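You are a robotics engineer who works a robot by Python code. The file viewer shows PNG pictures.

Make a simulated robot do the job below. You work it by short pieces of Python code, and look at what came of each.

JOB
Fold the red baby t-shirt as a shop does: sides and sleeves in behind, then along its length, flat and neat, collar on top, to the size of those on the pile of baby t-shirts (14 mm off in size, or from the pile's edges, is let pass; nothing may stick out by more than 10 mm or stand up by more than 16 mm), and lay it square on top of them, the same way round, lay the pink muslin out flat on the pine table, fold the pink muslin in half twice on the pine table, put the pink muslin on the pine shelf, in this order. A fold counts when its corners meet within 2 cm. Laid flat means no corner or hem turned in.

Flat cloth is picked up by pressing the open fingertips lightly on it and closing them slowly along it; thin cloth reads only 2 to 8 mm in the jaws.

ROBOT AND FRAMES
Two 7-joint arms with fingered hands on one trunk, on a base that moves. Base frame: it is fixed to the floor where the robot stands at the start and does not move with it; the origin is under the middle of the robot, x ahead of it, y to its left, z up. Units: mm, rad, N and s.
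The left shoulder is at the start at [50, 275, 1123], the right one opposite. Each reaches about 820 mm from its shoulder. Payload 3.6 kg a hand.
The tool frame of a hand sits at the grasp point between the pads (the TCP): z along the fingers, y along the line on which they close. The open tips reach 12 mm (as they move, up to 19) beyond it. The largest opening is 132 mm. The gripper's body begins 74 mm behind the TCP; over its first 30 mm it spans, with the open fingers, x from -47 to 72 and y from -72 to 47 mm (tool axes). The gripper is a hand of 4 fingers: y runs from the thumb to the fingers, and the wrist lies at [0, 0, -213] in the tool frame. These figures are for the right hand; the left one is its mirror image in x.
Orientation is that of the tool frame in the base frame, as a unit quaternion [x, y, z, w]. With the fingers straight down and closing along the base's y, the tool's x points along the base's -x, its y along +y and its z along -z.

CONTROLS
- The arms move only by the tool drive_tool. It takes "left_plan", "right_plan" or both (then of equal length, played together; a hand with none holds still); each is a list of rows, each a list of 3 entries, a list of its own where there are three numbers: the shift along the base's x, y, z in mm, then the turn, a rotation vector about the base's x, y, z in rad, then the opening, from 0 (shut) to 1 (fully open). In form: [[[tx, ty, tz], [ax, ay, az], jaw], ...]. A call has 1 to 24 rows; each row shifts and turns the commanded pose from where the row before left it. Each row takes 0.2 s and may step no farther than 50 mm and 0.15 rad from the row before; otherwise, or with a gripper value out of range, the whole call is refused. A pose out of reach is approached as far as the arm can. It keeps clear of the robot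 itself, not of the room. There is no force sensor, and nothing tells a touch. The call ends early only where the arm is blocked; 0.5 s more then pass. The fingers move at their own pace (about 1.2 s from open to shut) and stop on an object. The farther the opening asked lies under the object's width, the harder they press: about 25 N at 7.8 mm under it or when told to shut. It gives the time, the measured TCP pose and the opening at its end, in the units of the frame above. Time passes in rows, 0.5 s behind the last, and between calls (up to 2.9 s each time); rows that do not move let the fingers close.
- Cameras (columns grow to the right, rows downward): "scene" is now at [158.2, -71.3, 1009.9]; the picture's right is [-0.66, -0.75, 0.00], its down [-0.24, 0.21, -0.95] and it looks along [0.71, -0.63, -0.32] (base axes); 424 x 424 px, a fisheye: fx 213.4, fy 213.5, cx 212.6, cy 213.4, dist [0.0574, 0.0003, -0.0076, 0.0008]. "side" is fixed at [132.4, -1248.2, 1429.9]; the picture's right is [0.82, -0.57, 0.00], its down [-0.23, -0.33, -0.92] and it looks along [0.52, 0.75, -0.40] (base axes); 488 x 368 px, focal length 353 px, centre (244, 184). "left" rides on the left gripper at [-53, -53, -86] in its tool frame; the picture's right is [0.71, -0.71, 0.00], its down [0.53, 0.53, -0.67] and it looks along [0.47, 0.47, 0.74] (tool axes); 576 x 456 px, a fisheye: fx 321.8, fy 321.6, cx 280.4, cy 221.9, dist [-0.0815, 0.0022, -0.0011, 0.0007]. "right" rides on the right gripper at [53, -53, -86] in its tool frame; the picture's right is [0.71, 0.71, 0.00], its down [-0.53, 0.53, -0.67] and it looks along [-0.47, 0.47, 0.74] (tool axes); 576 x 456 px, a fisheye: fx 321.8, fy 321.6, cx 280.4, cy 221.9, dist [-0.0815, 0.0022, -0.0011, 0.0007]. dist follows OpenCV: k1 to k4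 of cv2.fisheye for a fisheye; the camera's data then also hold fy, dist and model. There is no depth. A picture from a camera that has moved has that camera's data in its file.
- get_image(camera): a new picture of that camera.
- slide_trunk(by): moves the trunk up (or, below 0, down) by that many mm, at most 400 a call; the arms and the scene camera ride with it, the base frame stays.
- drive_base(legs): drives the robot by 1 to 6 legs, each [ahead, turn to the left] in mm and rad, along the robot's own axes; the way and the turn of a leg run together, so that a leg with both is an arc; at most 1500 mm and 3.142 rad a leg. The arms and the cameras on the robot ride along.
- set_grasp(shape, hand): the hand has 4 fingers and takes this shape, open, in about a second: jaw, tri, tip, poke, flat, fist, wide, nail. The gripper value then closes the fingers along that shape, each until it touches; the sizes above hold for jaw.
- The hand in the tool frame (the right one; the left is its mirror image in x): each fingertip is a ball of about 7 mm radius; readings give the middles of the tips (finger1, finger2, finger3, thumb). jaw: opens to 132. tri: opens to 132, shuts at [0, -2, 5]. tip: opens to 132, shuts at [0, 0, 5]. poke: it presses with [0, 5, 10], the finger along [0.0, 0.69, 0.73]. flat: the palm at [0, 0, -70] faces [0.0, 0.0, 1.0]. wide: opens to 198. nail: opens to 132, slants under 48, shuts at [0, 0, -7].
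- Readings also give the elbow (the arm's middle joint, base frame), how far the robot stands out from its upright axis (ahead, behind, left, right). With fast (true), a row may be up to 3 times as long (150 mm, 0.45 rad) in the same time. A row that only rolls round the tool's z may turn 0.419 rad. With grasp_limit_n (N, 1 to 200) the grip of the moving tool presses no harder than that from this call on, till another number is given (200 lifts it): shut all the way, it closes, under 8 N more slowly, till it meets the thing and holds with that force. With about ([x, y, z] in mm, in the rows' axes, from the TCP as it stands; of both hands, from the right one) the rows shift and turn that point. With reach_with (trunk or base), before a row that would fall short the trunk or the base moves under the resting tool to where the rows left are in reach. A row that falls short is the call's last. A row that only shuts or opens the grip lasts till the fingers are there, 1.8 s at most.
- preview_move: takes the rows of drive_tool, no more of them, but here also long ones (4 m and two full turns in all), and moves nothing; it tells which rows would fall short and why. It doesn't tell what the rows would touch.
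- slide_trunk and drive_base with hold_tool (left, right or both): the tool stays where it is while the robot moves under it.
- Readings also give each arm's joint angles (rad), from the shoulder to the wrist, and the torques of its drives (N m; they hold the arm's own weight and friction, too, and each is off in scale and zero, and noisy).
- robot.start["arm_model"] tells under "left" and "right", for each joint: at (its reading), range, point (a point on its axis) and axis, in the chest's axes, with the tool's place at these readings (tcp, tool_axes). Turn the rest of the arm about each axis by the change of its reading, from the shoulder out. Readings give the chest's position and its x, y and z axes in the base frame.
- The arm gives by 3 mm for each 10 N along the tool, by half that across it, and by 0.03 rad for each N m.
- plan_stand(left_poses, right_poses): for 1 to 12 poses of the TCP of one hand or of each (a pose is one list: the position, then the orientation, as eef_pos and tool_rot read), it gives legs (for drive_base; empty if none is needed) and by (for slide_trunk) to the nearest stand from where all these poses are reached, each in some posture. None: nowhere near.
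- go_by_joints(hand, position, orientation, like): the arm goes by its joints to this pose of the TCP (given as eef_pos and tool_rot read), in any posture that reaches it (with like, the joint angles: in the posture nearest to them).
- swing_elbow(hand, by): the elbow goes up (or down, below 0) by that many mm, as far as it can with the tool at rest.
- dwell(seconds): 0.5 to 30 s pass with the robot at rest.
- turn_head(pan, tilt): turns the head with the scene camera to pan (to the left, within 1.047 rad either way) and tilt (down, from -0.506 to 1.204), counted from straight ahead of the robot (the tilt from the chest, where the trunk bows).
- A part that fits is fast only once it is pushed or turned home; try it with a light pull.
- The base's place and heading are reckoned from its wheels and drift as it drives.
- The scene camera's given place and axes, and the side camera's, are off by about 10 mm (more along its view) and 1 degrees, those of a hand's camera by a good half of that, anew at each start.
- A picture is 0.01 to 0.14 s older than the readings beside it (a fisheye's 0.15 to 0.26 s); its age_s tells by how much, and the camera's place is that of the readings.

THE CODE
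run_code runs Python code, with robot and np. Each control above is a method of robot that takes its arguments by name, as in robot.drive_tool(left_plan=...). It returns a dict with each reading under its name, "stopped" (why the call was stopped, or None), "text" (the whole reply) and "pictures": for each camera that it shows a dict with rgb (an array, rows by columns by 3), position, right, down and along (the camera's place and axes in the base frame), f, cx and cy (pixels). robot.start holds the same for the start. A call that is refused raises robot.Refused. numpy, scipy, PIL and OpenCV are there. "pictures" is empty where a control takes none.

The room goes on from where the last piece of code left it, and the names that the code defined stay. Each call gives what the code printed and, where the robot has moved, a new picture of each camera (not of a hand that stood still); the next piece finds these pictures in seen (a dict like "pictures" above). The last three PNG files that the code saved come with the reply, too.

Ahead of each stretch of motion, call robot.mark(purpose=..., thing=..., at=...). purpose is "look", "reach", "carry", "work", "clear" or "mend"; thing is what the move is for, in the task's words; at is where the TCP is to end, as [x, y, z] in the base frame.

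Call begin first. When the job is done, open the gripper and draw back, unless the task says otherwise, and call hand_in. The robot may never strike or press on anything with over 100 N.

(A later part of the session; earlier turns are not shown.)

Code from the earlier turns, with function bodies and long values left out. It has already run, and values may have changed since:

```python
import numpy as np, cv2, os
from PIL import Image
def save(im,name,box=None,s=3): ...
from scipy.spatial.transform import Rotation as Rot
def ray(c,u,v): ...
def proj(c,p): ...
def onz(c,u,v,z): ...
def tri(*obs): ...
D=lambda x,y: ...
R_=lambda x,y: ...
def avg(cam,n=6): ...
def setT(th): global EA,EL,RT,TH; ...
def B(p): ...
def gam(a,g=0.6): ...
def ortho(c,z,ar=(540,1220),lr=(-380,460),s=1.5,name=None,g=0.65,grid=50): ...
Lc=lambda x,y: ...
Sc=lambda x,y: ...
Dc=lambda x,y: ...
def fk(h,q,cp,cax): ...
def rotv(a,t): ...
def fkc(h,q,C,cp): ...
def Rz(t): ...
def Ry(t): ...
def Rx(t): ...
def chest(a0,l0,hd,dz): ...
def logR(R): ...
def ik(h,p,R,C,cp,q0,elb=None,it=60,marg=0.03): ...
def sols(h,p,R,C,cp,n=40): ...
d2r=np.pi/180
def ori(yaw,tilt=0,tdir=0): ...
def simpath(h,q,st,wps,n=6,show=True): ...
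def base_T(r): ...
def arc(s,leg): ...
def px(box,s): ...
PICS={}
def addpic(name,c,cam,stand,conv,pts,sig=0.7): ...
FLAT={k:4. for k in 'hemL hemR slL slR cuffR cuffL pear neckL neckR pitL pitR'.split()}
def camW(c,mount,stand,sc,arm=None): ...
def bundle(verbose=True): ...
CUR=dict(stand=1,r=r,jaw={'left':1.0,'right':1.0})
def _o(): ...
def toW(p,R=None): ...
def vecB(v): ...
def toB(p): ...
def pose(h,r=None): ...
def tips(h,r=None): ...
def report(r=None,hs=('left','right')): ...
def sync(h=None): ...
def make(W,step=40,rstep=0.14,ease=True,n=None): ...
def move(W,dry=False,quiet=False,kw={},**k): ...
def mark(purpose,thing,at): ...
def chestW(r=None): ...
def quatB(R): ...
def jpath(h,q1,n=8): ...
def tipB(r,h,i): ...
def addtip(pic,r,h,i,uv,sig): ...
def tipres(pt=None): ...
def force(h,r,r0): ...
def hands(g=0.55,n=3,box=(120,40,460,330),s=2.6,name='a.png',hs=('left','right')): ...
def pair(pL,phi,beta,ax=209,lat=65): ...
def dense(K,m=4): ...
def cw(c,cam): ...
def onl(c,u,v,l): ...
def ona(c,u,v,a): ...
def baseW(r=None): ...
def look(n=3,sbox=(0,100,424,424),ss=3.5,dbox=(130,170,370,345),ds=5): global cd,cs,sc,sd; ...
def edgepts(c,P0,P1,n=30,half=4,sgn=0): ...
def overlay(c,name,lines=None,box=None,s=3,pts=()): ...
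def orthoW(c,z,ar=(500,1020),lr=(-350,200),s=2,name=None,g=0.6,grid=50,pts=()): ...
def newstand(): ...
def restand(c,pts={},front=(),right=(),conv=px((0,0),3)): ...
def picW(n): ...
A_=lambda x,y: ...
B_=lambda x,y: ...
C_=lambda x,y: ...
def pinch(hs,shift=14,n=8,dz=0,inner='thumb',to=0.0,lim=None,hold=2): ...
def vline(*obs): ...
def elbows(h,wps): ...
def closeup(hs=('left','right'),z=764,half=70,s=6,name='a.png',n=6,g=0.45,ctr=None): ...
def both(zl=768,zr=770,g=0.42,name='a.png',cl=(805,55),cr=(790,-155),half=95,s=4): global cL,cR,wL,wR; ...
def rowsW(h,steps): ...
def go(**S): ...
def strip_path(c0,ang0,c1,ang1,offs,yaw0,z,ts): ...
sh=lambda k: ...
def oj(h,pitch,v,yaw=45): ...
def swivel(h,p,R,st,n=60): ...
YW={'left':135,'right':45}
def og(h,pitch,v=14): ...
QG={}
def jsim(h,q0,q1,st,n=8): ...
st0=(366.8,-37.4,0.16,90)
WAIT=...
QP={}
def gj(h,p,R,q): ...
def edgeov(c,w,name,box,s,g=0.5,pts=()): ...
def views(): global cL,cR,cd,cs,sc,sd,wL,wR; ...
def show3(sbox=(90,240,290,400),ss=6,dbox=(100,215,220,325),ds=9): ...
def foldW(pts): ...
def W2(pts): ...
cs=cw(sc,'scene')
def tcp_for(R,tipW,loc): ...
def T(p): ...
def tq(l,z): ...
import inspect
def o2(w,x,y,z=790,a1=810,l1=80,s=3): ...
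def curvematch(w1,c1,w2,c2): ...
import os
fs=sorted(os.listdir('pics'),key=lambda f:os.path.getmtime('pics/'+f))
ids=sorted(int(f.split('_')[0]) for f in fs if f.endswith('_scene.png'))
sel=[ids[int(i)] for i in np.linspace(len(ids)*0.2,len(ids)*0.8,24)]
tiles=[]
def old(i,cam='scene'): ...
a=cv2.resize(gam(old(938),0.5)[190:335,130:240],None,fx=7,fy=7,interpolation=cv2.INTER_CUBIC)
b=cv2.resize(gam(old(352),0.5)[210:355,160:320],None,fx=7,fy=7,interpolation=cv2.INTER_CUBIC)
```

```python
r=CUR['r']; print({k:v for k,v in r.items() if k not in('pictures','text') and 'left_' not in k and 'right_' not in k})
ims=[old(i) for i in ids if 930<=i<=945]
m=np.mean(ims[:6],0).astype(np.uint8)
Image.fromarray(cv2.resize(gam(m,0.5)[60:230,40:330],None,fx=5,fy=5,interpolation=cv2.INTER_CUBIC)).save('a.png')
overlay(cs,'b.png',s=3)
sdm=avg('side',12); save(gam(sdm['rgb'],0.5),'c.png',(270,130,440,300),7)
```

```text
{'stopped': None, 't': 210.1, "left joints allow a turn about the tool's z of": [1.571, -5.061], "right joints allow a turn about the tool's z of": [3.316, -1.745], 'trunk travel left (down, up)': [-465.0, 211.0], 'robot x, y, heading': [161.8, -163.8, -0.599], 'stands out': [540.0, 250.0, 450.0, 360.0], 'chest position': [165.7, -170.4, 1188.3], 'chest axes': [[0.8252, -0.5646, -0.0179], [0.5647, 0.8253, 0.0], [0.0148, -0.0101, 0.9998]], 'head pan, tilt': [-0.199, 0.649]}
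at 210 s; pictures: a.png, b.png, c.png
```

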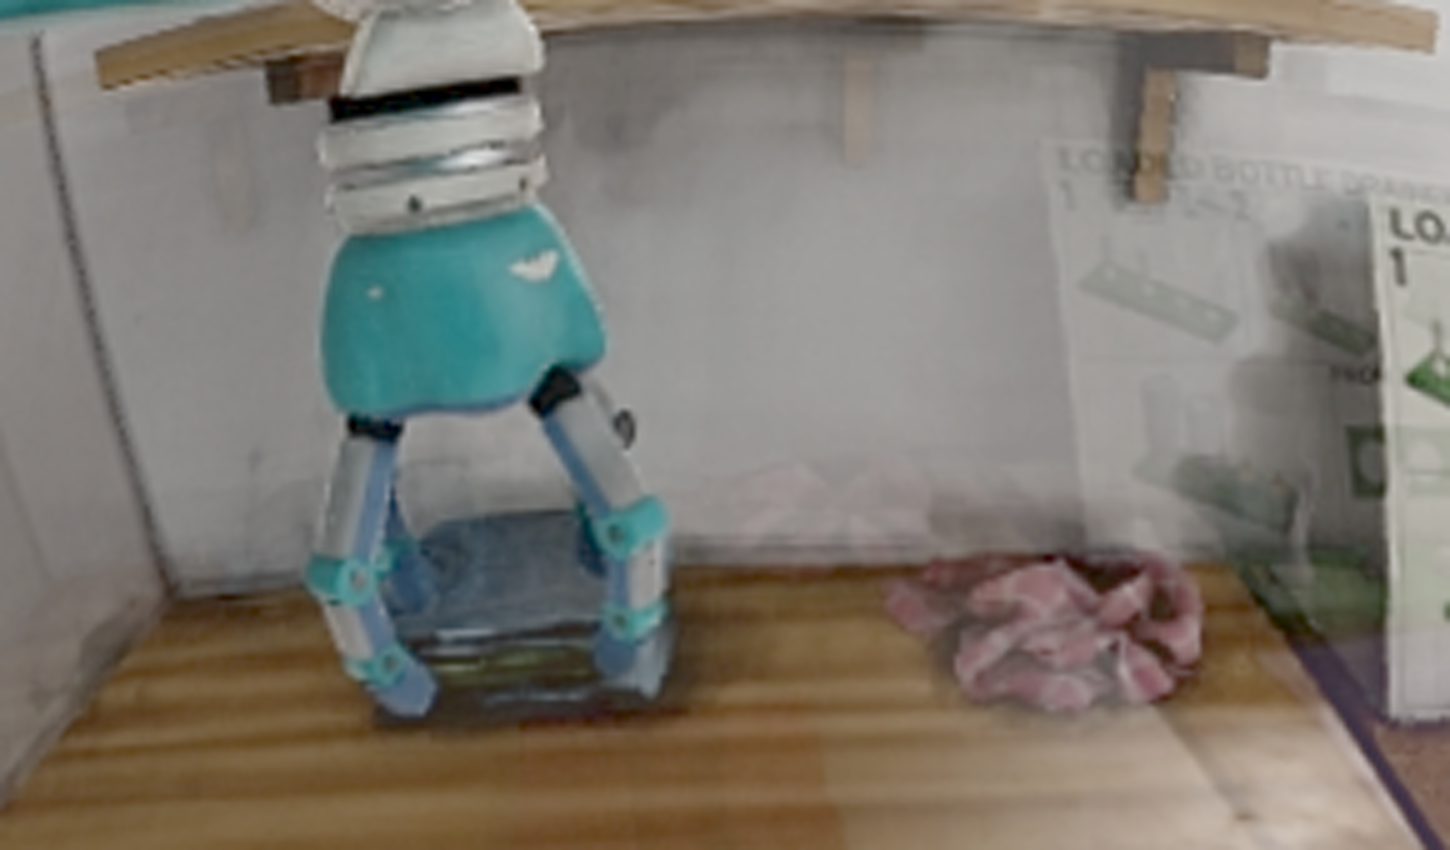

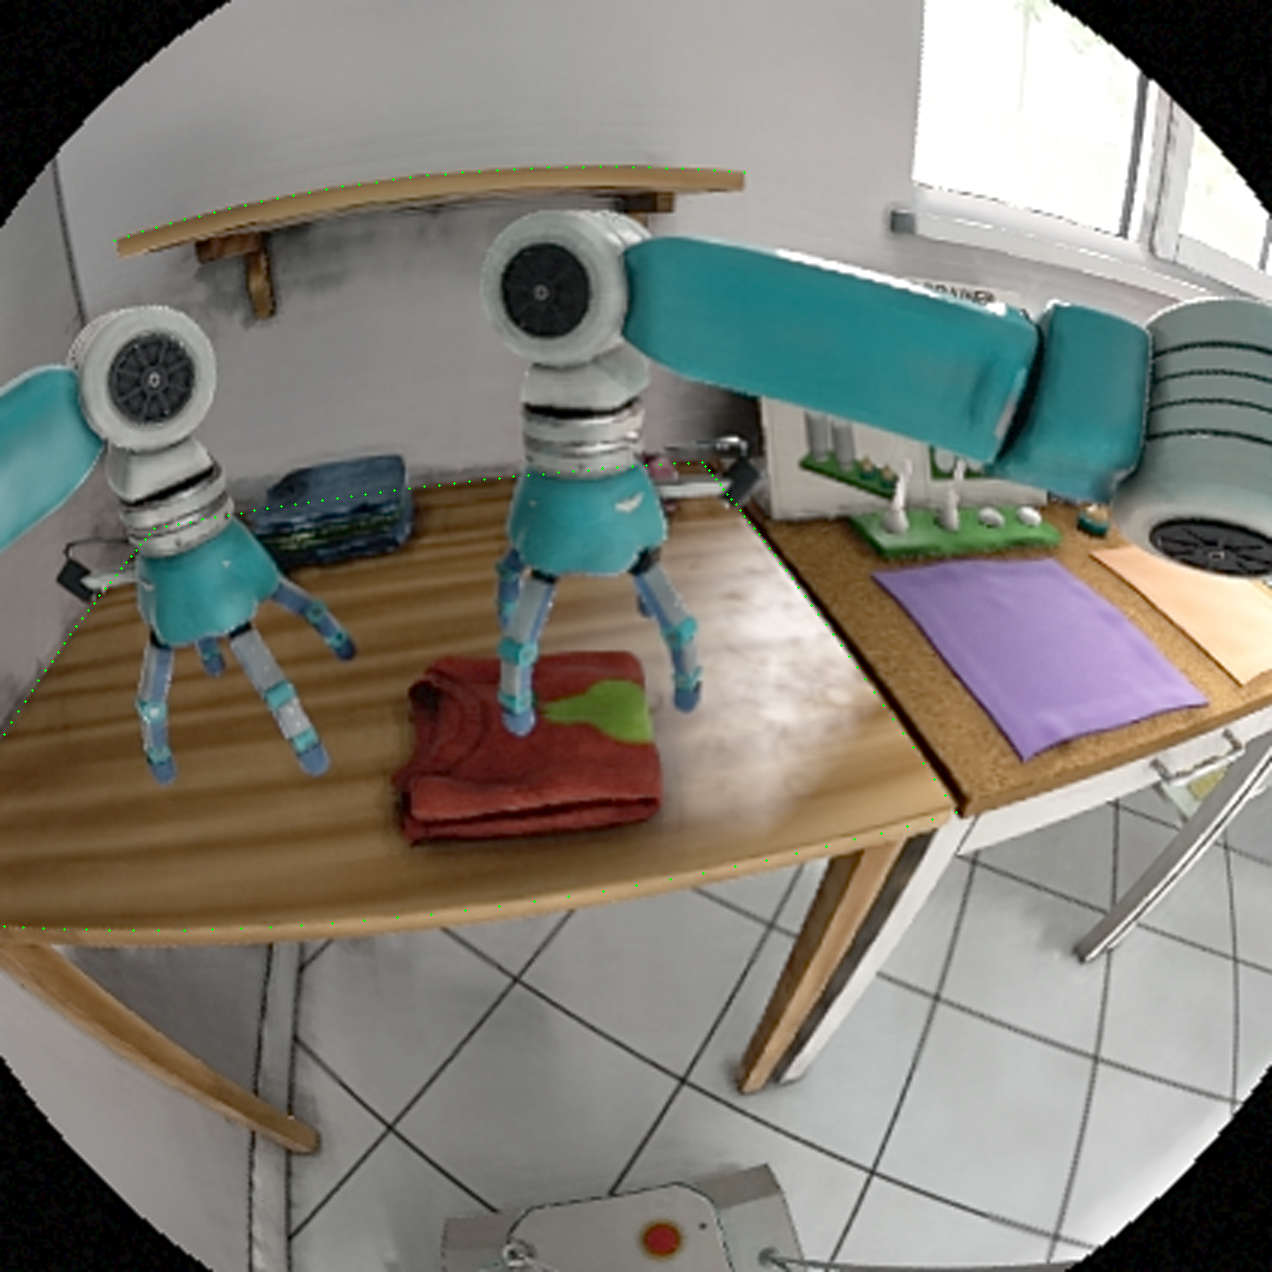

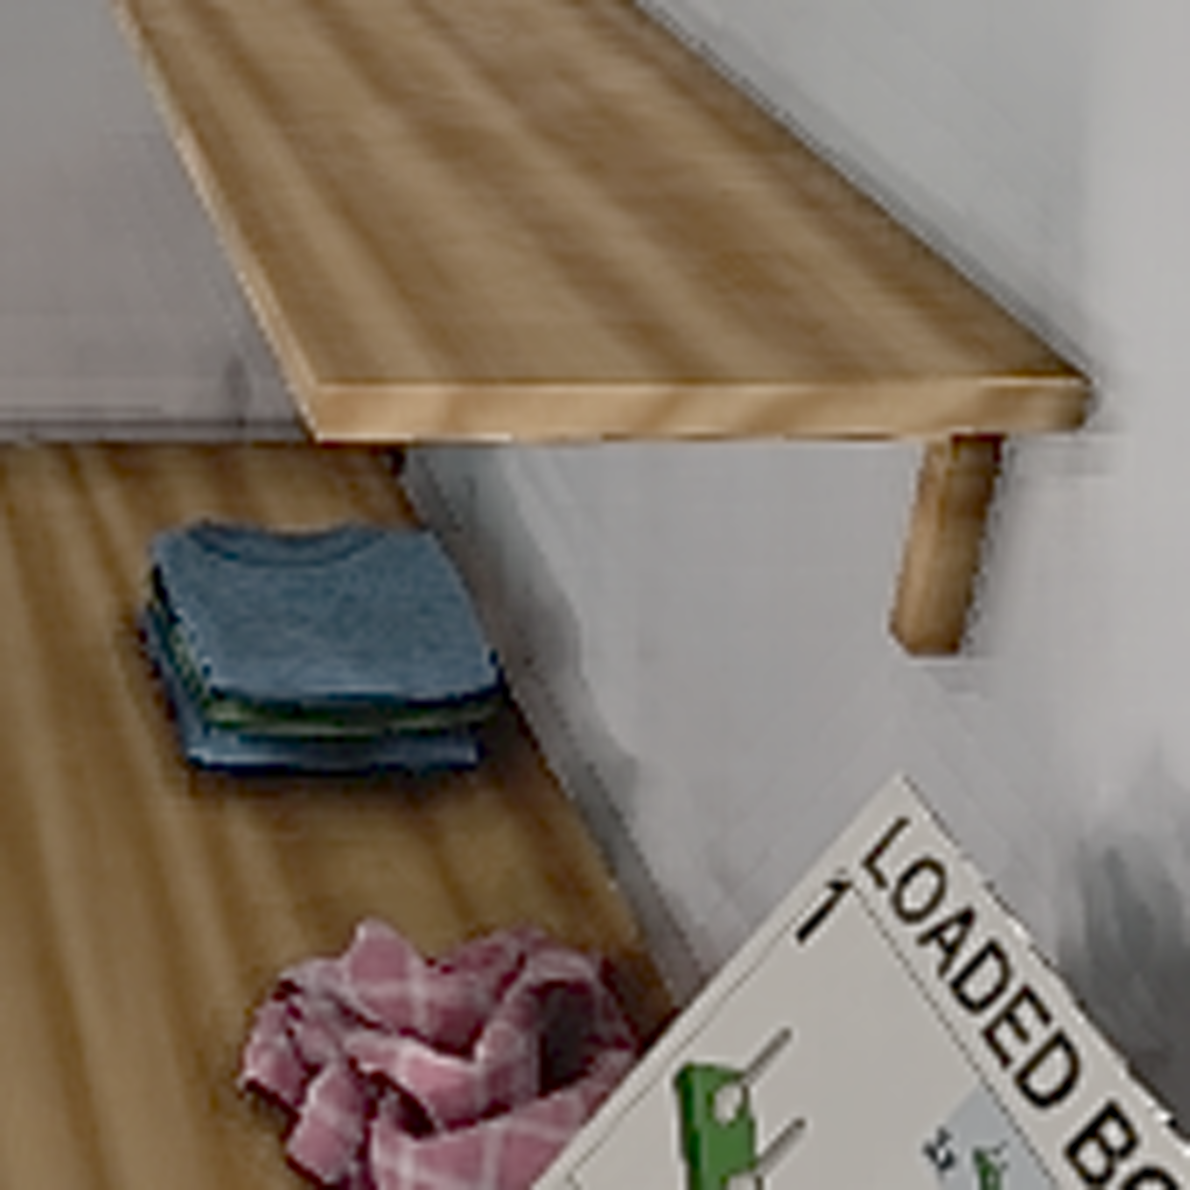

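```python
def oy(h,yaw,pitch,roll=0):
    "jaw 45, hand points at yaw (deg, to the left), pitch below level"
    return Rz(yaw*d2r)@Ry(pitch*d2r)@Rx(roll*d2r)@ori(YW[h],90,0)
def body(h,q,C,cp,w=30):
    x,R,pts,axs=fkc(h,np.array(q),C,cp); s=1 if h=='right' else -1; P={}
    seg=lambda a,b,r,n=8:[(p,r) for p in np.linspace(a,b,n)]
    P['up']=seg(pts[1],pts[3],60); P['fore']=seg(pts[3],pts[5],46); P['hand']=seg(pts[5],x-R[:,2]*105,45,5)
    P['cam']=[(x+R@np.array([s*60,-60,-92.]),20),(x+R@np.array([s*50,-50,-115.]),15)]
    rt=7+w/2; rk=max(48,(30+rt)/2+8); F=[]
    for d in ([1,0],[0,1],[-1,0],[0,-1]):
        d=np.array(d+[0.]); z=np.array([0,0,1.])
        F+=seg(x+R@(d*30-70*z),x+R@(d*rk-32*z),9,4)+seg(x+R@(d*rk-32*z),x+R@(d*rt+5*z),7.5,5)
    P['fing']=F
    return P,pts
def boxd(p,lo,hi): return np.linalg.norm(np.maximum(0,np.maximum(np.array(lo)-p,p-np.array(hi))))
BOX={'table':([576,-1500,734],[1172,441,759.5]),'wallL':([-999,458,0],[1300,900,3000]),'wallB':([1188,-2000,0],[1500,900,3000]),'shelf':([956,-273,1097],[1188,260,1119]),
     'brL':([995,175,1075],[1188,205,1097]),'brLv':([1166,175,980],[1188,205,1097]),'brR':([995,-225,1075],[1188,-195,1097]),'brRv':([1166,-225,980],[1188,-195,1097]),'pile':([991,52,759],[1141,228,816]),'poster':([965,-700,759],[1188,-335,1080])}
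def clear(qL,qR,st,w=(30,30),lim=30):
    C,cp=chest(*st); PLb,_=body('left',qL,C,cp,w[0]); PRb,_=body('right',qR,C,cp,w[1]); o={}
    for h,Pb in (('L',PLb),('R',PRb)):
        for k,v in Pb.items():
            for n,(lo,hi) in BOX.items(): o[h+k+'-'+n]=min(boxd(p,lo,hi)-r for p,r in v)
            if k!='up': o[h+k+'-col']=min(np.linalg.norm(p[:2]-st[:2])-r-65 for p,r in v)
            o[h+k+'-head']=min(np.linalg.norm(p-(cp+C@np.array([120,0,-50.])))-r-75 for p,r in v)
    for k,v in PLb.items():
        for k2,v2 in PRb.items(): o['L'+k+'-R'+k2]=min(np.linalg.norm(p-p2)-r-r2 for p,r in v for p2,r2 in v2)
    return {k:int(round(v)) for k,v in sorted(o.items(),key=lambda kv:kv[1]) if v<lim}
C,cp=chestW(); print(cp,C.round(3),chest(225,-45.5,0,90))
for st in [(450,50,0,0),(450,50,.14,-20),(470,60,.14,-40),(440,60,.1,-60)]:
  for yl,yr in [(-55,-18),(-50,-10)]:
    C,cp=chest(*st); print('stand',st,yl,yr); qs={}
    for h,p,R in (('left',(1114,203,842),oy('left',yl,14)),('right',(1018,203,842),oy('right',yr,10))):
        sh=fkc(h,QG[h],C,cp)[2][1]; wr=np.array(p)-R[:,2]*213; el=(sh+wr)/2+np.array([0,0,-110] if h=='left' else [50,-60,-70])
        q,e,pts=ik(h,np.array(p,float),R,C,cp,QG[h],elb=el,it=120); qs[h]=q
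        print('  ',h,'err %.0f'%e,'d %.0f'%np.linalg.norm(pts[5]-pts[1]),'sh',pts[1].round(),'elb',pts[3].round(),'wr',pts[5].round(),q)
    print('  ',clear(qs['left'],qs['right'],np.array(st,float),lim=40))
```

```text
[ 231.87  -48.78 1188.3 ] [[ 1.   -0.    0.02]
 [ 0.    1.    0.  ]
 [-0.02  0.    1.  ]] (array([[ 1.  ,  0.  ,  0.05],
       [ 0.  ,  1.  ,  0.  ],
       [-0.05,  0.  ,  1.  ]]), array([ 233. ,  -45.5, 1188. ]))
stand (450, 50, 0, 0) -55 -18
   left err 0 d 547 sh [ 491.  331. 1103.] elb [706. 355. 876.] wr [994. 374. 894.] [ 0.72  0.15  0.23  1.06 -1.9   1.09 -0.46]
   right err 323 d 602 sh [ 498. -228. 1113.] elb [ 716.  -32. 1002.] wr [939. 119. 898.] [ 1.39 -0.37 -1.45  0.06 -0.09 -1.3  -0.44]
   {'Lfing-pile': -8, 'Rup-head': 22, 'Rfing-pile': 28, 'Rhand-pile': 30, 'Lhand-pile': 33, 'Lcam-wallB': 36, 'Lfore-wallL': 38, 'Lhand-wallL': 39}
stand (450, 50, 0, 0) -50 -10
   left err 0 d 533 sh [ 490.  331. 1102.] elb [692. 349. 864.] wr [980. 363. 894.] [ 0.67  0.12  0.21  1.16 -1.97  1.01 -0.37]
   right err 194 d 602 sh [ 497. -228. 1111.] elb [710. -41. 978.] wr [888. 160. 869.] [ 1.25 -0.37 -1.18  0.32 -0.49 -1.27 -0.52]
   {'Rfing-pile': -9, 'Lfing-pile': -8, 'Rhand-pile': -3, 'Rup-head': 29, 'Lhand-pile': 29, 'Rcam-pile': 30}
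stand (450, 50, 0.14, -20) -55 -18
   left err 0 d 575 sh [ 454.  334. 1085.] elb [705. 363. 900.] wr [994. 374. 894.] [ 0.92  0.11  0.08  0.81 -1.79  1.03 -0.54]
   right err 82 d 599 sh [ 535. -219. 1091.] elb [723.  -2. 965.] wr [856. 239. 877.] [ 1.27 -0.37 -1.11  0.41 -0.44 -1.51 -0.55]
   {'Lfing-pile': -8, 'Rfing-pile': -8, 'Lfing-Rfing': 11, 'Rhand-pile': 12, 'Rup-head': 28, 'Lhand-pile': 33, 'Lup-wallL': 35, 'Lhand-Rfing': 35, 'Lcam-wallB': 36, 'Lfore-wallL': 38, 'Lhand-wallL': 39}
stand (450, 50, 0.14, -20) -50 -10
   left err 0 d 561 sh [ 453.  334. 1084.] elb [691. 356. 882.] wr [980. 363. 894.] [ 0.85  0.08  0.09  0.94 -1.9   0.96 -0.42]
   right err 0 d 576 sh [ 534. -221. 1087.] elb [716. -32. 917.] wr [810. 240. 879.] [ 1.05 -0.32 -0.96  0.8  -0.73 -1.47 -0.75]
   {'Lfing-pile': -8, 'Rfing-pile': -4, 'Lhand-Rfing': 10, 'Lfing-Rfing': 20, 'Lfore-Rfore': 27, 'Lfore-Rhand': 28, 'Lhand-pile': 29}
stand (470, 60, 0.14, -40) -55 -18
   left err 0 d 550 sh [ 473.  344. 1064.] elb [707. 365. 857.] wr [994. 374. 894.] [ 0.84  0.07  0.11  1.04 -1.93  1.09 -0.38]
   right err 3 d 578 sh [ 554. -210. 1068.] elb [732.  -7. 909.] wr [818. 268. 879.] [ 1.09 -0.37 -0.94  0.77 -0.72 -1.64 -0.75]
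   {'Lfing-pile': -8, 'Rfing-pile': -4, 'Lfore-Rfore': 10, 'Lfore-Rhand': 11, 'Lhand-Rfing': 14, 'Lfing-Rfing': 20, 'Lhand-pile': 33, 'Lup-wallL': 33, 'Lcam-wallB': 36, 'Rhand-pile': 38, 'Lup-table': 38, 'Lfore-wallL': 38, 'Rup-head': 39, 'Lhand-wallL': 39}
stand (470, 60, 0.14, -40) -50 -10
   left err 0 d 536 sh [ 472.  344. 1063.] elb [695. 361. 844.] wr [980. 363. 894.] [ 0.78  0.05  0.08  1.15 -2.01  1.01 -0.28]
   right err 0 d 551 sh [ 553. -211. 1066.] elb [742. -41. 882.] wr [810. 240. 879.] [ 0.99 -0.26 -0.99  1.03 -0.72 -1.58 -0.85]
   {'Lfing-pile': -8, 'Rfing-pile': -4, 'Lhand-Rfing': 10, 'Lfing-Rfing': 20, 'Lup-table': 24, 'Lhand-pile': 29, 'Lfore-Rfore': 31, 'Lfore-Rhand': 32, 'Lup-wallL': 37, 'Lfore-table': 38}
stand (440, 60, 0.1, -60) -55 -18
   left err 0 d 561 sh [ 455.  343. 1045.] elb [707. 368. 860.] wr [994. 374. 894.] [ 0.92  0.12  0.12  0.95 -1.9   1.07 -0.38]
   right err 41 d 593 sh [ 515. -212. 1051.] elb [713.  -2. 930.] wr [836. 254. 878.] [ 1.28 -0.37 -0.99  0.56 -0.53 -1.54 -0.68]
   {'Rfing-pile': -9, 'Lfing-pile': -8, 'Lfing-Rfing': 15, 'Lhand-Rfing': 20, 'Rhand-pile': 24, 'Lfore-Rfore': 24, 'Lfore-Rhand': 25, 'Rup-head': 28, 'Lup-wallL': 30, 'Lhand-pile': 33, 'Lcam-wallB': 36, 'Lfore-wallL': 38, 'Lhand-wallL': 39}
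stand (440, 60, 0.1, -60) -50 -10
   left err 0 d 547 sh [ 454.  344. 1044.] elb [695. 363. 844.] wr [980. 363. 894.] [ 0.86  0.1   0.11  1.06 -1.98  1.   -0.27]
   right err 0 d 567 sh [ 513. -213. 1048.] elb [713. -33. 888.] wr [810. 240. 879.] [ 1.1  -0.31 -0.92  0.89 -0.69 -1.48 -0.85]
   {'Lfing-pile': -8, 'Rfing-pile': -4, 'Lhand-Rfing': 10, 'Lfing-Rfing': 20, 'Lup-table': 25, 'Lhand-pile': 29, 'Lfore-Rfore': 32, 'Lfore-Rhand': 33, 'Lup-wallL': 35, 'Lfore-table': 39}
at 210 s; pictures: none, as the robot has not moved
```

```python
def sim2(qs,st,W,n=6,w=(30,30),lim=25,show=True):
    C,cp=chest(*st); qs={h:np.array(q,float) for h,q in qs.items()}; cur={h:fkc(h,qs[h],C,cp)[:2] for h in qs}
    K=len(next(iter(W.values())))
    for k in range(K):
        worst={}; E={h:0 for h in W}; PT={}
        for i in range(1,n+1):
            for h in W:
                p,R=W[h][k][:2]; x0,R0=cur[h]; p=x0 if p is None else np.array(p,float); R=R0 if R is None else R
                qs[h],e,PT[h]=ik(h,x0+(p-x0)*i/n,Rot.from_rotvec(logR(R@R0.T)*i/n).as_matrix()@R0,C,cp,qs[h],it=25); E[h]=max(E[h],e)
            if i%2==0:
                ww=tuple((W[h][k][2]*132 if h in W and len(W[h][k])>2 and W[h][k][2] is not None else w[j]) for j,h in enumerate(('left','right')))
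                for a,b in clear(qs['left'],qs['right'],np.array(st,float),ww,lim).items(): worst[a]=min(b,worst.get(a,99))
        for h in W:
            cur[h]=fkc(h,qs[h],C,cp)[:2]
            if show: print(h[0],cur[h][0].round(),'err %.0f'%E[h],'elb',PT[h][3].round(),'wr',PT[h][5].round(),qs[h].round(2))
        if show: print('     ',worst)
    return qs
q0={h:np.array(CUR['r'][h+'_joint angles']) for h in('left','right')}
ST0=(225,-45.5,0,90)
print('left to wait'); qs=sim2(q0,ST0,{'left':[((640,130,860),oy('left',-5,70),.7),((520,125,865),oy('left',-5,30),.7),((495,110,865),oy('left',-5,8),.7)]})
print('right slide'); qs=sim2(qs,ST0,{'right':[((699,-74,780),ori(45),.8),((680,-15,780),ori(90),.8),((632,45,780),ori(135),.8),((632,45,815),ori(135),.8),((570,-10,860),oy('right',30,60),.7),((495,-20,865),oy('right',15,8),.7)]})
QW=qs
```

```text
left to wait
l [640. 130. 860.] err 0 elb [440. 383. 979.] wr [ 567.  137. 1062.] [ 0.6   0.62 -0.75  2.12  0.58 -1.75 -1.35]
      {'Lup-wallL': 15}
l [520. 125. 864.] err 11 elb [294. 426. 942.] wr [335. 141. 972.] [ 0.15  0.74 -1.29  2.48 -0.73 -1.5  -1.06]
      {'Lup-wallL': -28, 'Lfore-wallL': -14}
l [495. 110. 865.] err 0 elb [258. 415. 931.] wr [283. 129. 895.] [ 0.05  0.7  -1.45  2.24 -1.36 -1.4  -0.79]
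      {'Lup-wallL': -27, 'Lfore-wallL': -13}
right slide
r [699. -74. 780.] err 0 elb [ 525. -304. 1016.] wr [699. -74. 995.] [ 0.99  0.15 -0.96  1.14  0.85 -1.56 -1.36]
      {'Lup-wallL': -17, 'Lfore-wallL': -3, 'Rfing-table': 8}
r [680. -15. 780.] err 0 elb [ 531. -259. 1036.] wr [680. -15. 995.] [ 1.1   0.04 -1.1   1.02  0.95 -1.49 -2.03]
      {'Lup-wallL': -17, 'Lfore-wallL': -3, 'Rfing-table': 8}
r [632.  45. 780.] err 0 elb [ 524. -218. 1047.] wr [632.  45. 995.] [ 1.16 -0.08 -1.23  0.99  1.02 -1.44 -2.66]
      {'Lup-wallL': -17, 'Lfore-wallL': -3, 'Rfing-table': 8}
r [632.  45. 815.] err 0 elb [ 534. -226. 1059.] wr [ 632.   45. 1030.] [ 1.2  -0.05 -1.2   1.09  1.05 -1.52 -2.62]
      {'Lup-wallL': -17, 'Lfore-wallL': -3, 'Rfing-table': 20}
r [570. -10. 860.] err 0 elb [ 488. -343.  972.] wr [ 477.  -63. 1046.] [ 0.81  0.24 -1.19  2.03  0.36 -1.66 -1.29]
      {'Lup-wallL': -17, 'Lfore-wallL': -3}
r [495. -20. 865.] err 0 elb [ 412. -336.  915.] wr [289. -75. 895.] [ 0.58  0.16 -1.83  1.93 -1.   -1.79 -0.78]
      {'Lup-wallL': -17, 'Lfore-wallL': -3, 'Rfore-head': 17, 'Rhand-head': 18, 'Rfore-col': -40, 'Rhand-col': -39}
at 210 s; pictures: none, as the robot has not moved
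```

```python
print(st0,QP,WAIT if len(str(WAIT))<600 else '')
ST1=(95,-45.5,0,0)
for h,p,R in (('left',(505,98,770),oy('left',-5,8)),('right',(505,-14,770),oy('right',15,8))):
    swivel(h,np.array(p,float),R,ST1,n=60)
```

```text
(366.8, -37.4, 0.16, 90) {'left': array([-0.02,  0.48, -1.28,  2.19, -0.95, -1.17, -1.04]), 'right': array([-0.09,  0.7 , -1.21,  2.27, -0.96, -1.06, -0.93])} {'left': [((797, -54, 815), array([[-0.71, -0.71,  0.  ],
       [-0.71,  0.71,  0.  ],
       [ 0.  ,  0.  , -1.  ]])), ((830, 75, 915), array([[-0.5 , -0.87,  0.  ],
       [-0.87,  0.5 ,  0.  ],
       [ 0.  ,  0.  , -1.  ]]))], 'right': [((643, -54, 815), array([[-0.71, -0.71,  0.  ],
       [-0.71,  0.71,  0.  ],
       [ 0.  ,  0.  , -1.  ]])), ((730, -230, 905), array([[-0., -1.,  0.],
       [-1.,  0.,  0.],
       [ 0.,  0., -1.]]))]}
   l elb [ 75. 307. 797.] [-0.16  0.29 -0.72  2.03 -1.12 -0.68 -1.14]
   l elb [ 19. 211. 803.] [-0.37 -0.03 -0.48  2.02  2.18  0.32  1.57]
   l elb [ 18. 207. 804.] [-0.38 -0.04 -0.47  2.02 -0.95 -0.31 -1.6 ]
   l elb [ 16. 202. 805.] [-0.38 -0.06 -0.46  2.02 -0.92 -0.29 -1.64]
   l elb [118. 347. 805.] [-0.02  0.43 -0.88  2.04  2.03  0.88  2.13]
   l elb [150. 368. 815.] [ 0.08  0.51 -0.99  2.04 -1.08 -1.01 -0.93]
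   l elb [  7. 156. 818.] [-0.45 -0.21 -0.37  2.01 -0.42 -0.17 -2.25]
   l elb [172. 379. 823.] [ 0.15  0.56 -1.07  2.04 -1.06 -1.09 -0.87]
   l elb [190. 386. 830.] [ 0.21  0.59 -1.14  2.05 -1.04 -1.16 -0.83]
   l elb [  5. 122. 830.] [-0.5  -0.33 -0.31  2.01 -2.83  0.17  0.08]
   l elb [195. 387. 833.] [ 0.23  0.6  -1.16  2.05  2.11  1.18  2.32]
   l elb [219. 393. 843.] [ 0.31  0.63 -1.24  2.05 -1.01 -1.26 -0.77]
   l elb [251. 397. 859.] [ 0.43  0.66 -1.37  2.05 -0.96 -1.37 -0.69]
   l elb [304. 392. 889.] [ 0.64  0.68 -1.6   2.05 -0.87 -1.55 -0.56]
   l elb [346. 376. 917.] [ 0.82  0.66 -1.79  2.05 -0.78 -1.69 -0.43]
   l elb [377. 355. 942.] [ 0.97  0.61 -1.95  2.05 -0.68 -1.8  -0.3 ]
   r elb [ 142. -312.  786.] [ 0.06  0.03 -0.98  1.74  1.95  0.79  2.  ]
   r elb [ 168. -327.  788.] [ 0.15  0.08 -1.05  1.74  1.99  0.89  2.06]
   r elb [ 202. -342.  795.] [ 0.26  0.14 -1.15  1.74 -1.09 -1.02 -1.01]
   r elb [ 202. -342.  795.] [ 0.26  0.14 -1.16  1.74  2.05  1.02  2.13]
   r elb [ 238. -352.  806.] [ 0.38  0.19 -1.26  1.75 -1.02 -1.15 -0.93]
   r elb [  54. -222.  811.] [-0.28 -0.28 -0.69  1.72  1.82  0.32  1.72]
   r elb [  48. -212.  817.] [-0.32 -0.32 -0.66  1.72 -1.32 -0.27 -1.46]
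   r elb [ 267. -356.  819.] [ 0.49  0.22 -1.36  1.75  2.18  1.25  2.28]
   r elb [ 273. -356.  822.] [ 0.51  0.22 -1.38  1.75 -0.95 -1.27 -0.84]
   r elb [  40. -196.  825.] [-0.36 -0.37 -0.63  1.72 -1.3  -0.2  -1.54]
   r elb [ 294. -356.  833.] [ 0.58  0.24 -1.45  1.75  2.24  1.34  2.35]
   r elb [ 333. -350.  860.] [ 0.74  0.25 -1.59  1.75 -0.79 -1.47 -0.67]
   r elb [ 343. -347.  869.] [ 0.79  0.24 -1.63  1.75 -0.76 -1.51 -0.63]
   r elb [ 376. -329.  901.] [ 0.95  0.22 -1.78  1.75 -0.62 -1.63 -0.49]
   r elb [ 419. -265.  976.] [ 1.28  0.08 -2.08  1.74 -0.27 -1.8  -0.12]
   r elb [ 374. -114. 1076.] [ 1.8  -0.37 -2.51  1.72  0.45 -1.74  0.61]
at 210 s; pictures: none, as the robot has not moved
```

```python
print('slide'); qs=sim2(q0,ST0,{'right':[((699,-74,780),ori(45),.8),((672,-35,780),ori(90),.8),((632,0,780),ori(135),.8),((632,0,820),ori(135),.8)],
  'left':[((705,135,830),ori(133),1),((715,150,840),ori(133),1),((720,155,845),ori(133),1),((720,155,845),ori(133),1)]})
print('pitch up'); ST1=(95,-45.5,0,90)
qs=sim2(qs,ST1,{'right':[((500,-50,850),oy('right',45,55),.7),((500,-62,850),oy('right',15,8),.7)],'left':[((540,110,860),oy('left',-5,50),.7),((500,53,850),oy('left',-5,8),.7)]})
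print('scoop'); ST2=(95,-45.5,0,0)
qs=sim2(qs,ST2,{'right':[((548,-48,757),oy('right',15,8),.7),((548,-48,780),oy('right',18,10),.45),((548,-48,785),oy('right',42,12),.4),((600,-48,900),oy('right',40,20),.22),((640,-48,945),oy('right',35,20),.22)],
 'left':[((548,48,757),oy('left',-5,8),.7),((550,48,780),oy('left',-3,10),.45),((552,48,785),oy('left',10,12),.4),((604,48,900),oy('left',8,20),.22),((644,48,945),oy('left',3,20),.22)]})
QA=qs
```

```text
slide
r [699. -74. 780.] err 0 elb [ 525. -304. 1016.] wr [699. -74. 995.] [ 0.99  0.15 -0.96  1.14  0.85 -1.56 -1.36]
l [705. 135. 830.] err 0 elb [ 496.  332. 1003.] wr [ 705.  135. 1045.] [ 0.8   0.48 -0.69  1.53  0.86 -1.78 -1.56]
      {'Rfing-table': 8}
r [672. -35. 780.] err 0 elb [ 531. -286. 1029.] wr [672. -35. 995.] [ 1.06  0.11 -1.11  1.15  0.94 -1.51 -2.  ]
l [715. 150. 840.] err 0 elb [ 500.  339. 1011.] wr [ 715.  150. 1055.] [ 0.82  0.51 -0.67  1.51  0.88 -1.79 -1.59]
      {'Rfing-table': 8}
r [632.  -0. 780.] err 0 elb [ 534. -269. 1038.] wr [632.   0. 995.] [ 1.11  0.07 -1.25  1.21  1.02 -1.47 -2.62]
l [720. 155. 845.] err 0 elb [ 502.  340. 1015.] wr [ 720.  155. 1060.] [ 0.83  0.52 -0.66  1.5   0.89 -1.79 -1.61]
      {'Rfing-table': 8}
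r [632.  -0. 820.] err 0 elb [ 544. -275. 1054.] wr [ 632.    0. 1035.] [ 1.16  0.11 -1.2   1.31  1.06 -1.55 -2.58]
l [720. 155. 845.] err 0 elb [ 502.  340. 1015.] wr [ 720.  155. 1060.] [ 0.83  0.52 -0.66  1.5   0.89 -1.79 -1.61]
      {'Rfing-table': 21}
pitch up
r [500. -50. 850.] err 0 elb [ 345. -414.  976.] wr [ 413. -137. 1026.] [ 0.73  0.45 -1.05  2.    0.49 -1.31 -1.73]
l [540. 110. 860.] err 0 elb [291. 383. 964.] wr [ 402.  122. 1025.] [ 0.53  0.61 -0.88  2.15  0.17 -1.54 -1.28]
      {'Lup-wallL': 15}
r [500. -62. 850.] err 0 elb [ 181. -383.  885.] wr [ 294. -117.  880.] [ 0.19  0.27 -1.11  1.84 -1.11 -0.95 -0.99]
l [500.  53. 850.] err 0 elb [210. 349. 908.] wr [288.  72. 880.] [ 0.28  0.47 -1.23  1.95 -1.06 -1.25 -0.83]
      {'Lup-wallL': 20, 'Lfing-Rfing': 23}
scoop
r [548. -48. 757.] err 0 elb [ 215. -363.  800.] wr [ 342. -103.  787.] [ 0.29  0.21 -1.06  1.7  -1.05 -0.9  -0.96]
l [548.  48. 757.] err 0 elb [239. 337. 824.] wr [336.  67. 787.] [ 0.37  0.44 -1.18  1.83 -0.98 -1.18 -0.8 ]
      {'Lfing-Rfing': 5, 'Rfing-table': 16, 'Lfing-table': 22}
r [548. -48. 780.] err 0 elb [ 226. -376.  805.] wr [ 347. -113.  817.] [ 0.32  0.26 -1.05  1.81 -0.88 -0.91 -1.1 ]
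l [550.  48. 780.] err 0 elb [245. 333. 824.] wr [339.  59. 817.] [ 0.38  0.42 -1.14  1.91 -0.89 -1.25 -0.91]
      {'Rfing-table': 12, 'Lfing-table': 17, 'Lfing-Rfing': 21}
r [548. -48. 785.] err 0 elb [ 280. -455.  856.] wr [ 392. -188.  830.] [ 0.5   0.55 -1.11  1.89 -0.53 -0.54 -1.13]
l [552.  48. 785.] err 0 elb [243. 282. 811.] wr [345.  12. 830.] [ 0.38  0.25 -1.09  1.83 -0.93 -1.46 -0.97]
      {'Rfing-table': 5, 'Lfing-table': 12, 'Lfing-Rfing': 22}
r [600. -48. 900.] err 0 elb [ 383. -460.  963.] wr [ 445. -178.  974.] [ 0.95  0.68 -1.13  2.04  0.08 -0.85 -1.24]
l [604.  48. 900.] err 0 elb [310. 261. 844.] wr [404.  20. 973.] [ 0.59  0.21 -0.83  2.02 -0.55 -1.62 -1.35]
      {}
r [640. -48. 945.] err 0 elb [ 406. -444.  992.] wr [ 474. -164. 1019.] [ 1.07  0.65 -1.08  1.97  0.19 -0.93 -1.24]
l [644.  48. 945.] err 0 elb [343. 265. 870.] wr [ 442.   38. 1018.] [ 0.71  0.24 -0.71  2.   -0.36 -1.56 -1.45]
      {}
at 210 s; pictures: none, as the robot has not moved
```

```python
def pairW(c,th,z,yl,yr,pl,pr,d=96,j=.22):
    u=np.array([np.cos(th*d2r),np.sin(th*d2r)])*d/2; c=np.array(c,float)
    return (np.r_[c+u,z],oy('left',yl,pl),j),(np.r_[c-u,z],oy('right',yr,pr),j)
def PW(*rows):
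    o=[pairW(*r) for r in rows]; return {'left':[x[0] for x in o],'right':[x[1] for x in o]}
qs=sim2(q0,ST0,{'right':[((699,-74,780),ori(45),.8),((632,-55,780),ori(135),.8),((632,-55,820),ori(135),.8)]},show=False)
print('pitch up')
qs=sim2(qs,ST1,{'right':[((500,-95,850),oy('right',45,55),.7),((500,-117,850),oy('right',15,8),.7)],'left':[((540,70,855),oy('left',-5,50),.7),((500,-2,850),oy('left',-5,8),.7)]})
print('scoop, lift')
qs=sim2(qs,ST2,PW(((548,-55),90,757,-5,15,8,8,96,.7),((550,-55),90,785,10,42,12,12,96,.4),((590,-60),88,880,5,38,20,20),((590,-100),60,945,-20,20,20,20)))
QA=qs
for ST3 in [(468,50,.105,0)]:
    print('at pile',ST3); C,cp=chest(*ST3); print([fkc(h,QA[h],C,cp)[0].round() for h in QA])
    qs=sim2(QA,ST3,PW(((1000,15),25,935,-42,0,18,18),((1066,25),0,920,-55,-14,18,18),((1066,110),0,885,-56,-14,24,22),((1066,203),0,845,-58,-14,30,26)),lim=35)
    qs=sim2(qs,ST3,{'left':[((1114,203,852),oy('left',-58,30),.45),((1092,238,860),oy('left',-58,30),.45)],'right':[((1018,203,852),oy('right',-14,26),.45),((975,214,860),oy('right',-14,26),.45)]},lim=35)
```

```text
pitch up
r [500. -95. 850.] err 0 elb [ 327. -455.  980.] wr [ 413. -182. 1026.] [ 0.67  0.58 -0.99  2.08  0.53 -1.28 -1.79]
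l [540.  70. 855.] err 0 elb [311. 350. 960.] wr [ 402.   82. 1020.] [ 0.6   0.52 -0.96  2.08  0.13 -1.58 -1.22]
      {}
r [ 500. -117.  850.] err 0 elb [ 125. -406.  885.] wr [ 294. -172.  880.] [-0.    0.33 -0.92  1.95 -1.11 -0.73 -1.07]
l [500.  -2. 850.] err 0 elb [256. 303. 910.] wr [288.  17. 880.] [ 0.44  0.34 -1.38  1.83 -1.   -1.41 -0.79]
      {'Lfing-Rfing': 23}
scoop, lift
l [548.  -7. 757.] err 0 elb [280. 292. 830.] wr [336.  12. 787.] [ 0.52  0.31 -1.32  1.72 -0.93 -1.33 -0.76]
r [ 548. -103.  757.] err 0 elb [ 166. -387.  794.] wr [ 342. -158.  787.] [ 0.12  0.27 -0.88  1.81 -1.04 -0.71 -1.07]
      {'Lfing-Rfing': 5, 'Rfing-table': 16, 'Lfing-table': 22}
l [550.  -7. 785.] err 0 elb [277. 238. 823.] wr [343. -43. 830.] [ 0.52  0.14 -1.21  1.69 -0.89 -1.59 -0.9 ]
r [ 550. -103.  785.] err 0 elb [ 251. -493.  863.] wr [ 394. -243.  830.] [ 0.41  0.67 -1.    1.95 -0.47 -0.42 -1.19]
      {'Rfing-table': 3, 'Lfing-table': 14, 'Lfing-Rfing': 23}
l [592. -12. 880.] err 0 elb [325. 234. 853.] wr [390. -30. 953.] [ 0.67  0.14 -0.98  1.9  -0.56 -1.64 -1.23]
r [ 588. -108.  880.] err 0 elb [ 342. -508.  953.] wr [ 429. -232.  954.] [ 0.8   0.82 -1.08  2.13  0.03 -0.79 -1.24]
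      {}
l [614. -58. 945.] err 0 elb [366. 264. 892.] wr [ 424.   11. 1018.] [ 0.81  0.27 -0.85  2.   -0.12 -1.36 -1.45]
r [ 566. -142.  945.] err 0 elb [ 355. -491.  950.] wr [ 376. -210. 1019.] [ 0.83  0.75 -0.98  2.38 -0.   -1.37 -1.17]
      {}
at pile (468, 50, 0.105, 0)
[array([985.,  92., 945.]), array([946.,   4., 945.])]
l [1044.   35.  935.] err 0 elb [742. 415. 950.] wr [ 892.  172. 1001.] [ 1.01  0.4  -0.92  1.64  0.42 -0.66 -1.74]
r [956.  -5. 935.] err 0 elb [ 783. -279.  914.] wr [ 752.   -5. 1001.] [ 0.86  0.46 -1.06  2.21 -0.32 -1.86 -1.08]
      {'Lup-wallL': -17, 'Lfore-wallL': -3, 'Lfing-Rfing': 24, 'Lhand-Rfing': 27}
l [1114.   25.  920.] err 0 elb [ 799.  354. 1123.] wr [997. 192. 986.] [ 1.67  0.38 -1.94  1.08  1.34  0.27 -1.78]
r [1018.   25.  920.] err 0 elb [ 795. -207.  923.] wr [820.  75. 986.] [ 0.96  0.25 -1.03  1.77 -0.37 -1.88 -0.99]
      {'Lup-wallL': -16, 'Lfore-wallL': -2, 'Lhand-Rfing': 13, 'Lfing-Rfing': 23, 'Lfore-shelf': 22, 'Lfore-brL': 29, 'Lcam-brLv': 34, 'Lcam-wallB': 35}
l [1114.  110.  885.] err 0 elb [ 795.  382. 1140.] wr [1004.  273.  972.] [ 1.72  0.47 -2.18  1.11  1.19  0.43 -1.54]
r [1018.  110.  885.] err 0 elb [ 780. -125.  929.] wr [825. 158. 966.] [ 1.03 -0.01 -1.04  1.41 -0.36 -1.79 -0.91]
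      {'Lhand-Rfing': 12, 'Lfing-Rfing': 22, 'Lfore-shelf': 25, 'Lcam-brLv': 31, 'Lup-wallL': 16, 'Lcam-wallB': 31, 'Lfore-wallL': 30}
l [1114.  203.  845.] err 0 elb [ 792.  402. 1131.] wr [1015.  361.  952.] [ 1.69  0.51 -2.4   1.    1.03  0.64 -1.36]
r [1018.  203.  845.] err 0 elb [739. -23. 967.] wr [831. 250. 939.] [ 1.18 -0.35 -0.99  0.77 -0.32 -1.55 -0.76]
      {'Lup-wallL': -4, 'Lhand-Rfing': 12, 'Lfing-Rfing': 20, 'Lfore-wallL': 10, 'Lcam-wallB': 24, 'Rfing-pile': 5, 'Lfing-pile': 6}
l [1114.  203.  852.] err 0 elb [ 791.  403. 1137.] wr [1015.  361.  959.] [ 1.7   0.52 -2.4   1.01  1.03  0.64 -1.35]
r [1018.  203.  852.] err 0 elb [741. -25. 969.] wr [831. 250. 946.] [ 1.19 -0.34 -0.98  0.79 -0.31 -1.57 -0.78]
      {'Lup-wallL': -5, 'Rfing-pile': -2, 'Lfing-pile': -1, 'Lfore-wallL': 9, 'Lhand-Rfing': 13, 'Lfing-Rfing': 14, 'Lcam-wallB': 24}
l [1092.  238.  860.] err 0 elb [ 779.  436. 1158.] wr [993. 396. 967.] [ 1.74  0.65 -2.4   1.17  1.03  0.63 -1.44]
r [975. 214. 860.] err 0 elb [732. -23. 958.] wr [788. 261. 954.] [ 1.15 -0.36 -1.02  0.92 -0.34 -1.71 -0.78]
      {'Lup-wallL': -38, 'Lfore-wallL': -24, 'Rfing-pile': 6, 'Lfing-pile': 6, 'Lhand-Rfing': 23, 'Lfing-Rfing': 24, 'Lcam-wallB': 32, 'Lhand-wallL': 17}
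at 210 s; pictures: none, as the robot has not moved
```

```python
qs=sim2(QA,ST2,PW(((610,-120),35,940,-40,0,18,18),((635,-135),-6,935,-61,-20,16,18)))
C,cp=chest(*ST2); x,R,pts,_=fkc('left',qs['left'],C,cp); q=qs['left'].copy(); e0=pts[3].copy(); ax=(pts[5]-pts[1])/np.linalg.norm(pts[5]-pts[1]); c0=pts[1]+ax*((e0-pts[1])@ax)
for ang in range(0,-181,-20):
    el=c0+Rot.from_rotvec(ax*ang*d2r).as_matrix()@(e0-c0); q,e,p=ik('left',x,R,C,cp,q,elb=el,it=80); print(ang,'err %.0f'%e,p[3].round(),q.round(2))
    if p[3][1]-c0[1]<25 and p[3][2]<c0[2]: break
QB=dict(qs,left=q)
for ST3 in [(466,38,.125,0),(475,45,.125,0)]:
    print('at pile',ST3); C,cp=chest(*ST3); print([fkc(h,QB[h],C,cp)[0].round() for h in QB])
    qs=sim2(QB,ST3,PW(((1066,25),0,920,-56,-13,18,18),((1066,110),0,885,-57,-13,28,26),((1066,203),0,843,-58,-13,38,34)),lim=30)
    qs=sim2(qs,ST3,{'left':[((1114,203,852),oy('left',-58,38),.45),((1100,225,875),oy('left',-58,38),.45)],'right':[((1018,203,852),oy('right',-13,34),.45),((990,210,875),oy('right',-13,34),.45)]},lim=30)
```

```text
l [649. -92. 940.] err 0 elb [387. 296. 925.] wr [ 493.   39. 1006.] [ 0.9   0.4  -0.86  1.81  0.23 -0.86 -1.62]
r [ 571. -148.  940.] err 0 elb [ 371. -423.  919.] wr [ 366. -147. 1006.] [ 0.85  0.51 -1.05  2.27 -0.27 -1.78 -1.1 ]
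      {}
l [ 683. -140.  935.] err 0 elb [ 438.  290. 1026.] wr [583.  41. 994.] [ 1.27  0.49 -1.24  1.41  0.94 -0.21 -1.98]
r [ 588. -129.  935.] err 5 elb [ 363. -324.  887.] wr [ 395.  -60. 1001.] [ 0.83  0.17 -0.97  1.95 -0.56 -1.98 -1.18]
      {'Lfing-Rfing': 21, 'Lhand-Rfing': 13}
0 err 0 [ 438.  290. 1026.] [ 1.27  0.49 -1.24  1.41  0.94 -0.21 -1.98]
-20 err 0 [419. 278. 971.] [ 1.09  0.39 -0.94  1.41  1.08 -0.41 -2.38]
-40 err 0 [394. 249. 924.] [ 0.94  0.24 -0.66  1.4   1.03 -0.62 -2.62]
-60 err 0 [367. 205. 893.] [ 0.83  0.05 -0.4   1.39  0.92 -0.81 -2.82]
-80 err 0 [346. 165. 882.] [ 0.78 -0.11 -0.2   1.39  0.81 -0.95 -2.97]
-100 err 2 [346. 164. 882.] [ 0.78 -0.12 -0.19  1.39  0.81 -0.96 -2.97]
-120 err 3 [345. 162. 881.] [ 0.78 -0.12 -0.18  1.39  0.81 -0.96 -2.97]
-140 err 5 [345. 161. 881.] [ 0.78 -0.13 -0.18  1.39  0.8  -0.96 -2.97]
-160 err 6 [344. 160. 881.] [ 0.78 -0.13 -0.17  1.39  0.8  -0.97 -2.97]
-180 err 6 [344. 160. 881.] [ 0.78 -0.13 -0.17  1.39  0.8  -0.97 -2.97]
at pile (466, 38, 0.125, 0)
[array([1061.,   17.,  935.]), array([965.,  17., 935.])]
l [1114.   25.  920.] err 20 elb [753. 344. 963.] wr [1000.  195.  986.] [ 1.09  0.2  -0.67  1.02  1.44 -0.59 -2.97]
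r [1018.   25.  920.] err 0 elb [ 775. -200.  896.] wr [819.  71. 986.] [ 0.86  0.17 -0.92  1.76 -0.51 -1.82 -1.12]
      {'Lhand-Rfing': 14, 'Lfing-Rfing': 23}
l [1114.  110.  885.] err 32 elb [751. 397. 977.] wr [1011.  269.  986.] [ 1.1   0.38 -0.76  1.03  1.58 -0.72 -2.97]
r [1018.  110.  885.] err 0 elb [ 763. -120.  913.] wr [830. 154. 979.] [ 0.95 -0.08 -0.89  1.39 -0.44 -1.75 -1.04]
      {'Lhand-Rfing': 12, 'Lfing-Rfing': 16, 'Lup-wallL': 1, 'Lfore-wallL': 15, 'Lcam-wallB': 30}
l [1114.  203.  843.] err 79 elb [744. 420. 980.] wr [1024.  347.  975.] [ 1.07  0.45 -0.68  0.91  1.58 -0.94 -2.97]
r [1021.  200.  843.] err 5 elb [738. -26. 971.] wr [847. 242. 963.] [ 1.19 -0.37 -0.8   0.74 -0.32 -1.52 -0.88]
      {'Lup-wallL': -22, 'Lfore-wallL': -8, 'Lhand-Rfing': 11, 'Lfing-Rfing': 7, 'Lcam-wallB': 29, 'Lfing-pile': 2, 'Rfing-pile': 4}
l [1114.  203.  852.] err 72 elb [745. 423. 983.] wr [1024.  347.  984.] [ 1.08  0.46 -0.68  0.93  1.58 -0.95 -2.97]
r [1018.  203.  852.] err 0 elb [739. -26. 973.] wr [844. 243. 972.] [ 1.19 -0.37 -0.79  0.77 -0.32 -1.54 -0.9 ]
      {'Lup-wallL': -25, 'Lfore-wallL': -11, 'Lfing-pile': -6, 'Rfing-pile': -2, 'Lfing-Rfing': 0, 'Lhand-Rfing': 11, 'Lcam-wallB': 29}
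l [1100.  225.  875.] err 50 elb [734. 452. 986.] wr [1010.  369. 1007.] [ 1.05  0.55 -0.67  1.07  1.58 -0.99 -2.97]
r [990. 210. 875.] err 1 elb [737. -27. 969.] wr [817. 250. 995.] [ 1.18 -0.37 -0.82  0.91 -0.32 -1.67 -0.92]
      {'Lup-wallL': -54, 'Lfore-wallL': -40, 'Lfing-Rfing': 7, 'Lfing-pile': 10, 'Rfing-pile': 12, 'Lhand-Rfing': 18}
at pile (475, 45, 0.125, 0)
[array([1070.,   24.,  935.]), array([974.,  24., 935.])]
l [1114.   25.  920.] err 7 elb [753. 341. 946.] wr [1000.  195.  986.] [ 1.04  0.15 -0.57  1.07  1.29 -0.65 -2.97]
r [1018.   25.  920.] err 0 elb [ 781. -200.  892.] wr [819.  71. 986.] [ 0.84  0.19 -0.93  1.81 -0.52 -1.84 -1.13]
      {'Lhand-Rfing': 14, 'Lfing-Rfing': 23}
l [1114.  110.  885.] err 13 elb [755. 405. 969.] wr [1011.  269.  986.] [ 1.07  0.38 -0.74  1.1   1.5  -0.73 -2.97]
r [1018.  110.  885.] err 0 elb [ 770. -120.  906.] wr [830. 154. 979.] [ 0.93 -0.06 -0.9   1.45 -0.45 -1.78 -1.05]
      {'Lhand-Rfing': 12, 'Lfing-Rfing': 18, 'Lcam-brLv': 29, 'Lup-wallL': -7, 'Lfore-wallL': 7, 'Lcam-wallB': 28}
l [1114.  203.  843.] err 61 elb [749. 436. 978.] wr [1024.  347.  975.] [ 1.06  0.48 -0.73  0.99  1.58 -0.91 -2.97]
r [1018.  203.  843.] err 0 elb [744. -28. 956.] wr [844. 243. 963.] [ 1.12 -0.36 -0.8   0.86 -0.37 -1.57 -0.91]
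      {'Lup-wallL': -38, 'Lfore-wallL': -24, 'Lhand-Rfing': 12, 'Lfing-Rfing': 10, 'Lcam-wallB': 27, 'Lfing-pile': 2, 'Rfing-pile': 4}
l [1114.  203.  852.] err 54 elb [750. 438. 981.] wr [1024.  347.  984.] [ 1.07  0.49 -0.72  1.01  1.57 -0.92 -2.97]
r [1018.  203.  852.] err 0 elb [746. -29. 958.] wr [844. 243. 972.] [ 1.13 -0.35 -0.79  0.88 -0.36 -1.59 -0.93]
      {'Lup-wallL': -40, 'Lfore-wallL': -26, 'Lfing-pile': -5, 'Rfing-pile': -2, 'Lfing-Rfing': 2, 'Lhand-Rfing': 12, 'Lcam-wallB': 27}
l [1100.  225.  875.] err 34 elb [738. 466. 986.] wr [1010.  369. 1007.] [ 1.04  0.58 -0.7   1.14  1.58 -0.96 -2.97]
r [990. 210. 875.] err 0 elb [742. -27. 955.] wr [816. 250. 995.] [ 1.11 -0.37 -0.81  1.   -0.37 -1.71 -0.96]
      {'Lup-wallL': -60, 'Lfore-wallL': -46, 'Lfing-Rfing': 9, 'Lfing-pile': 11, 'Rfing-pile': 12, 'Lhand-Rfing': 18}
at 210 s; pictures: none, as the robot has not moved
```

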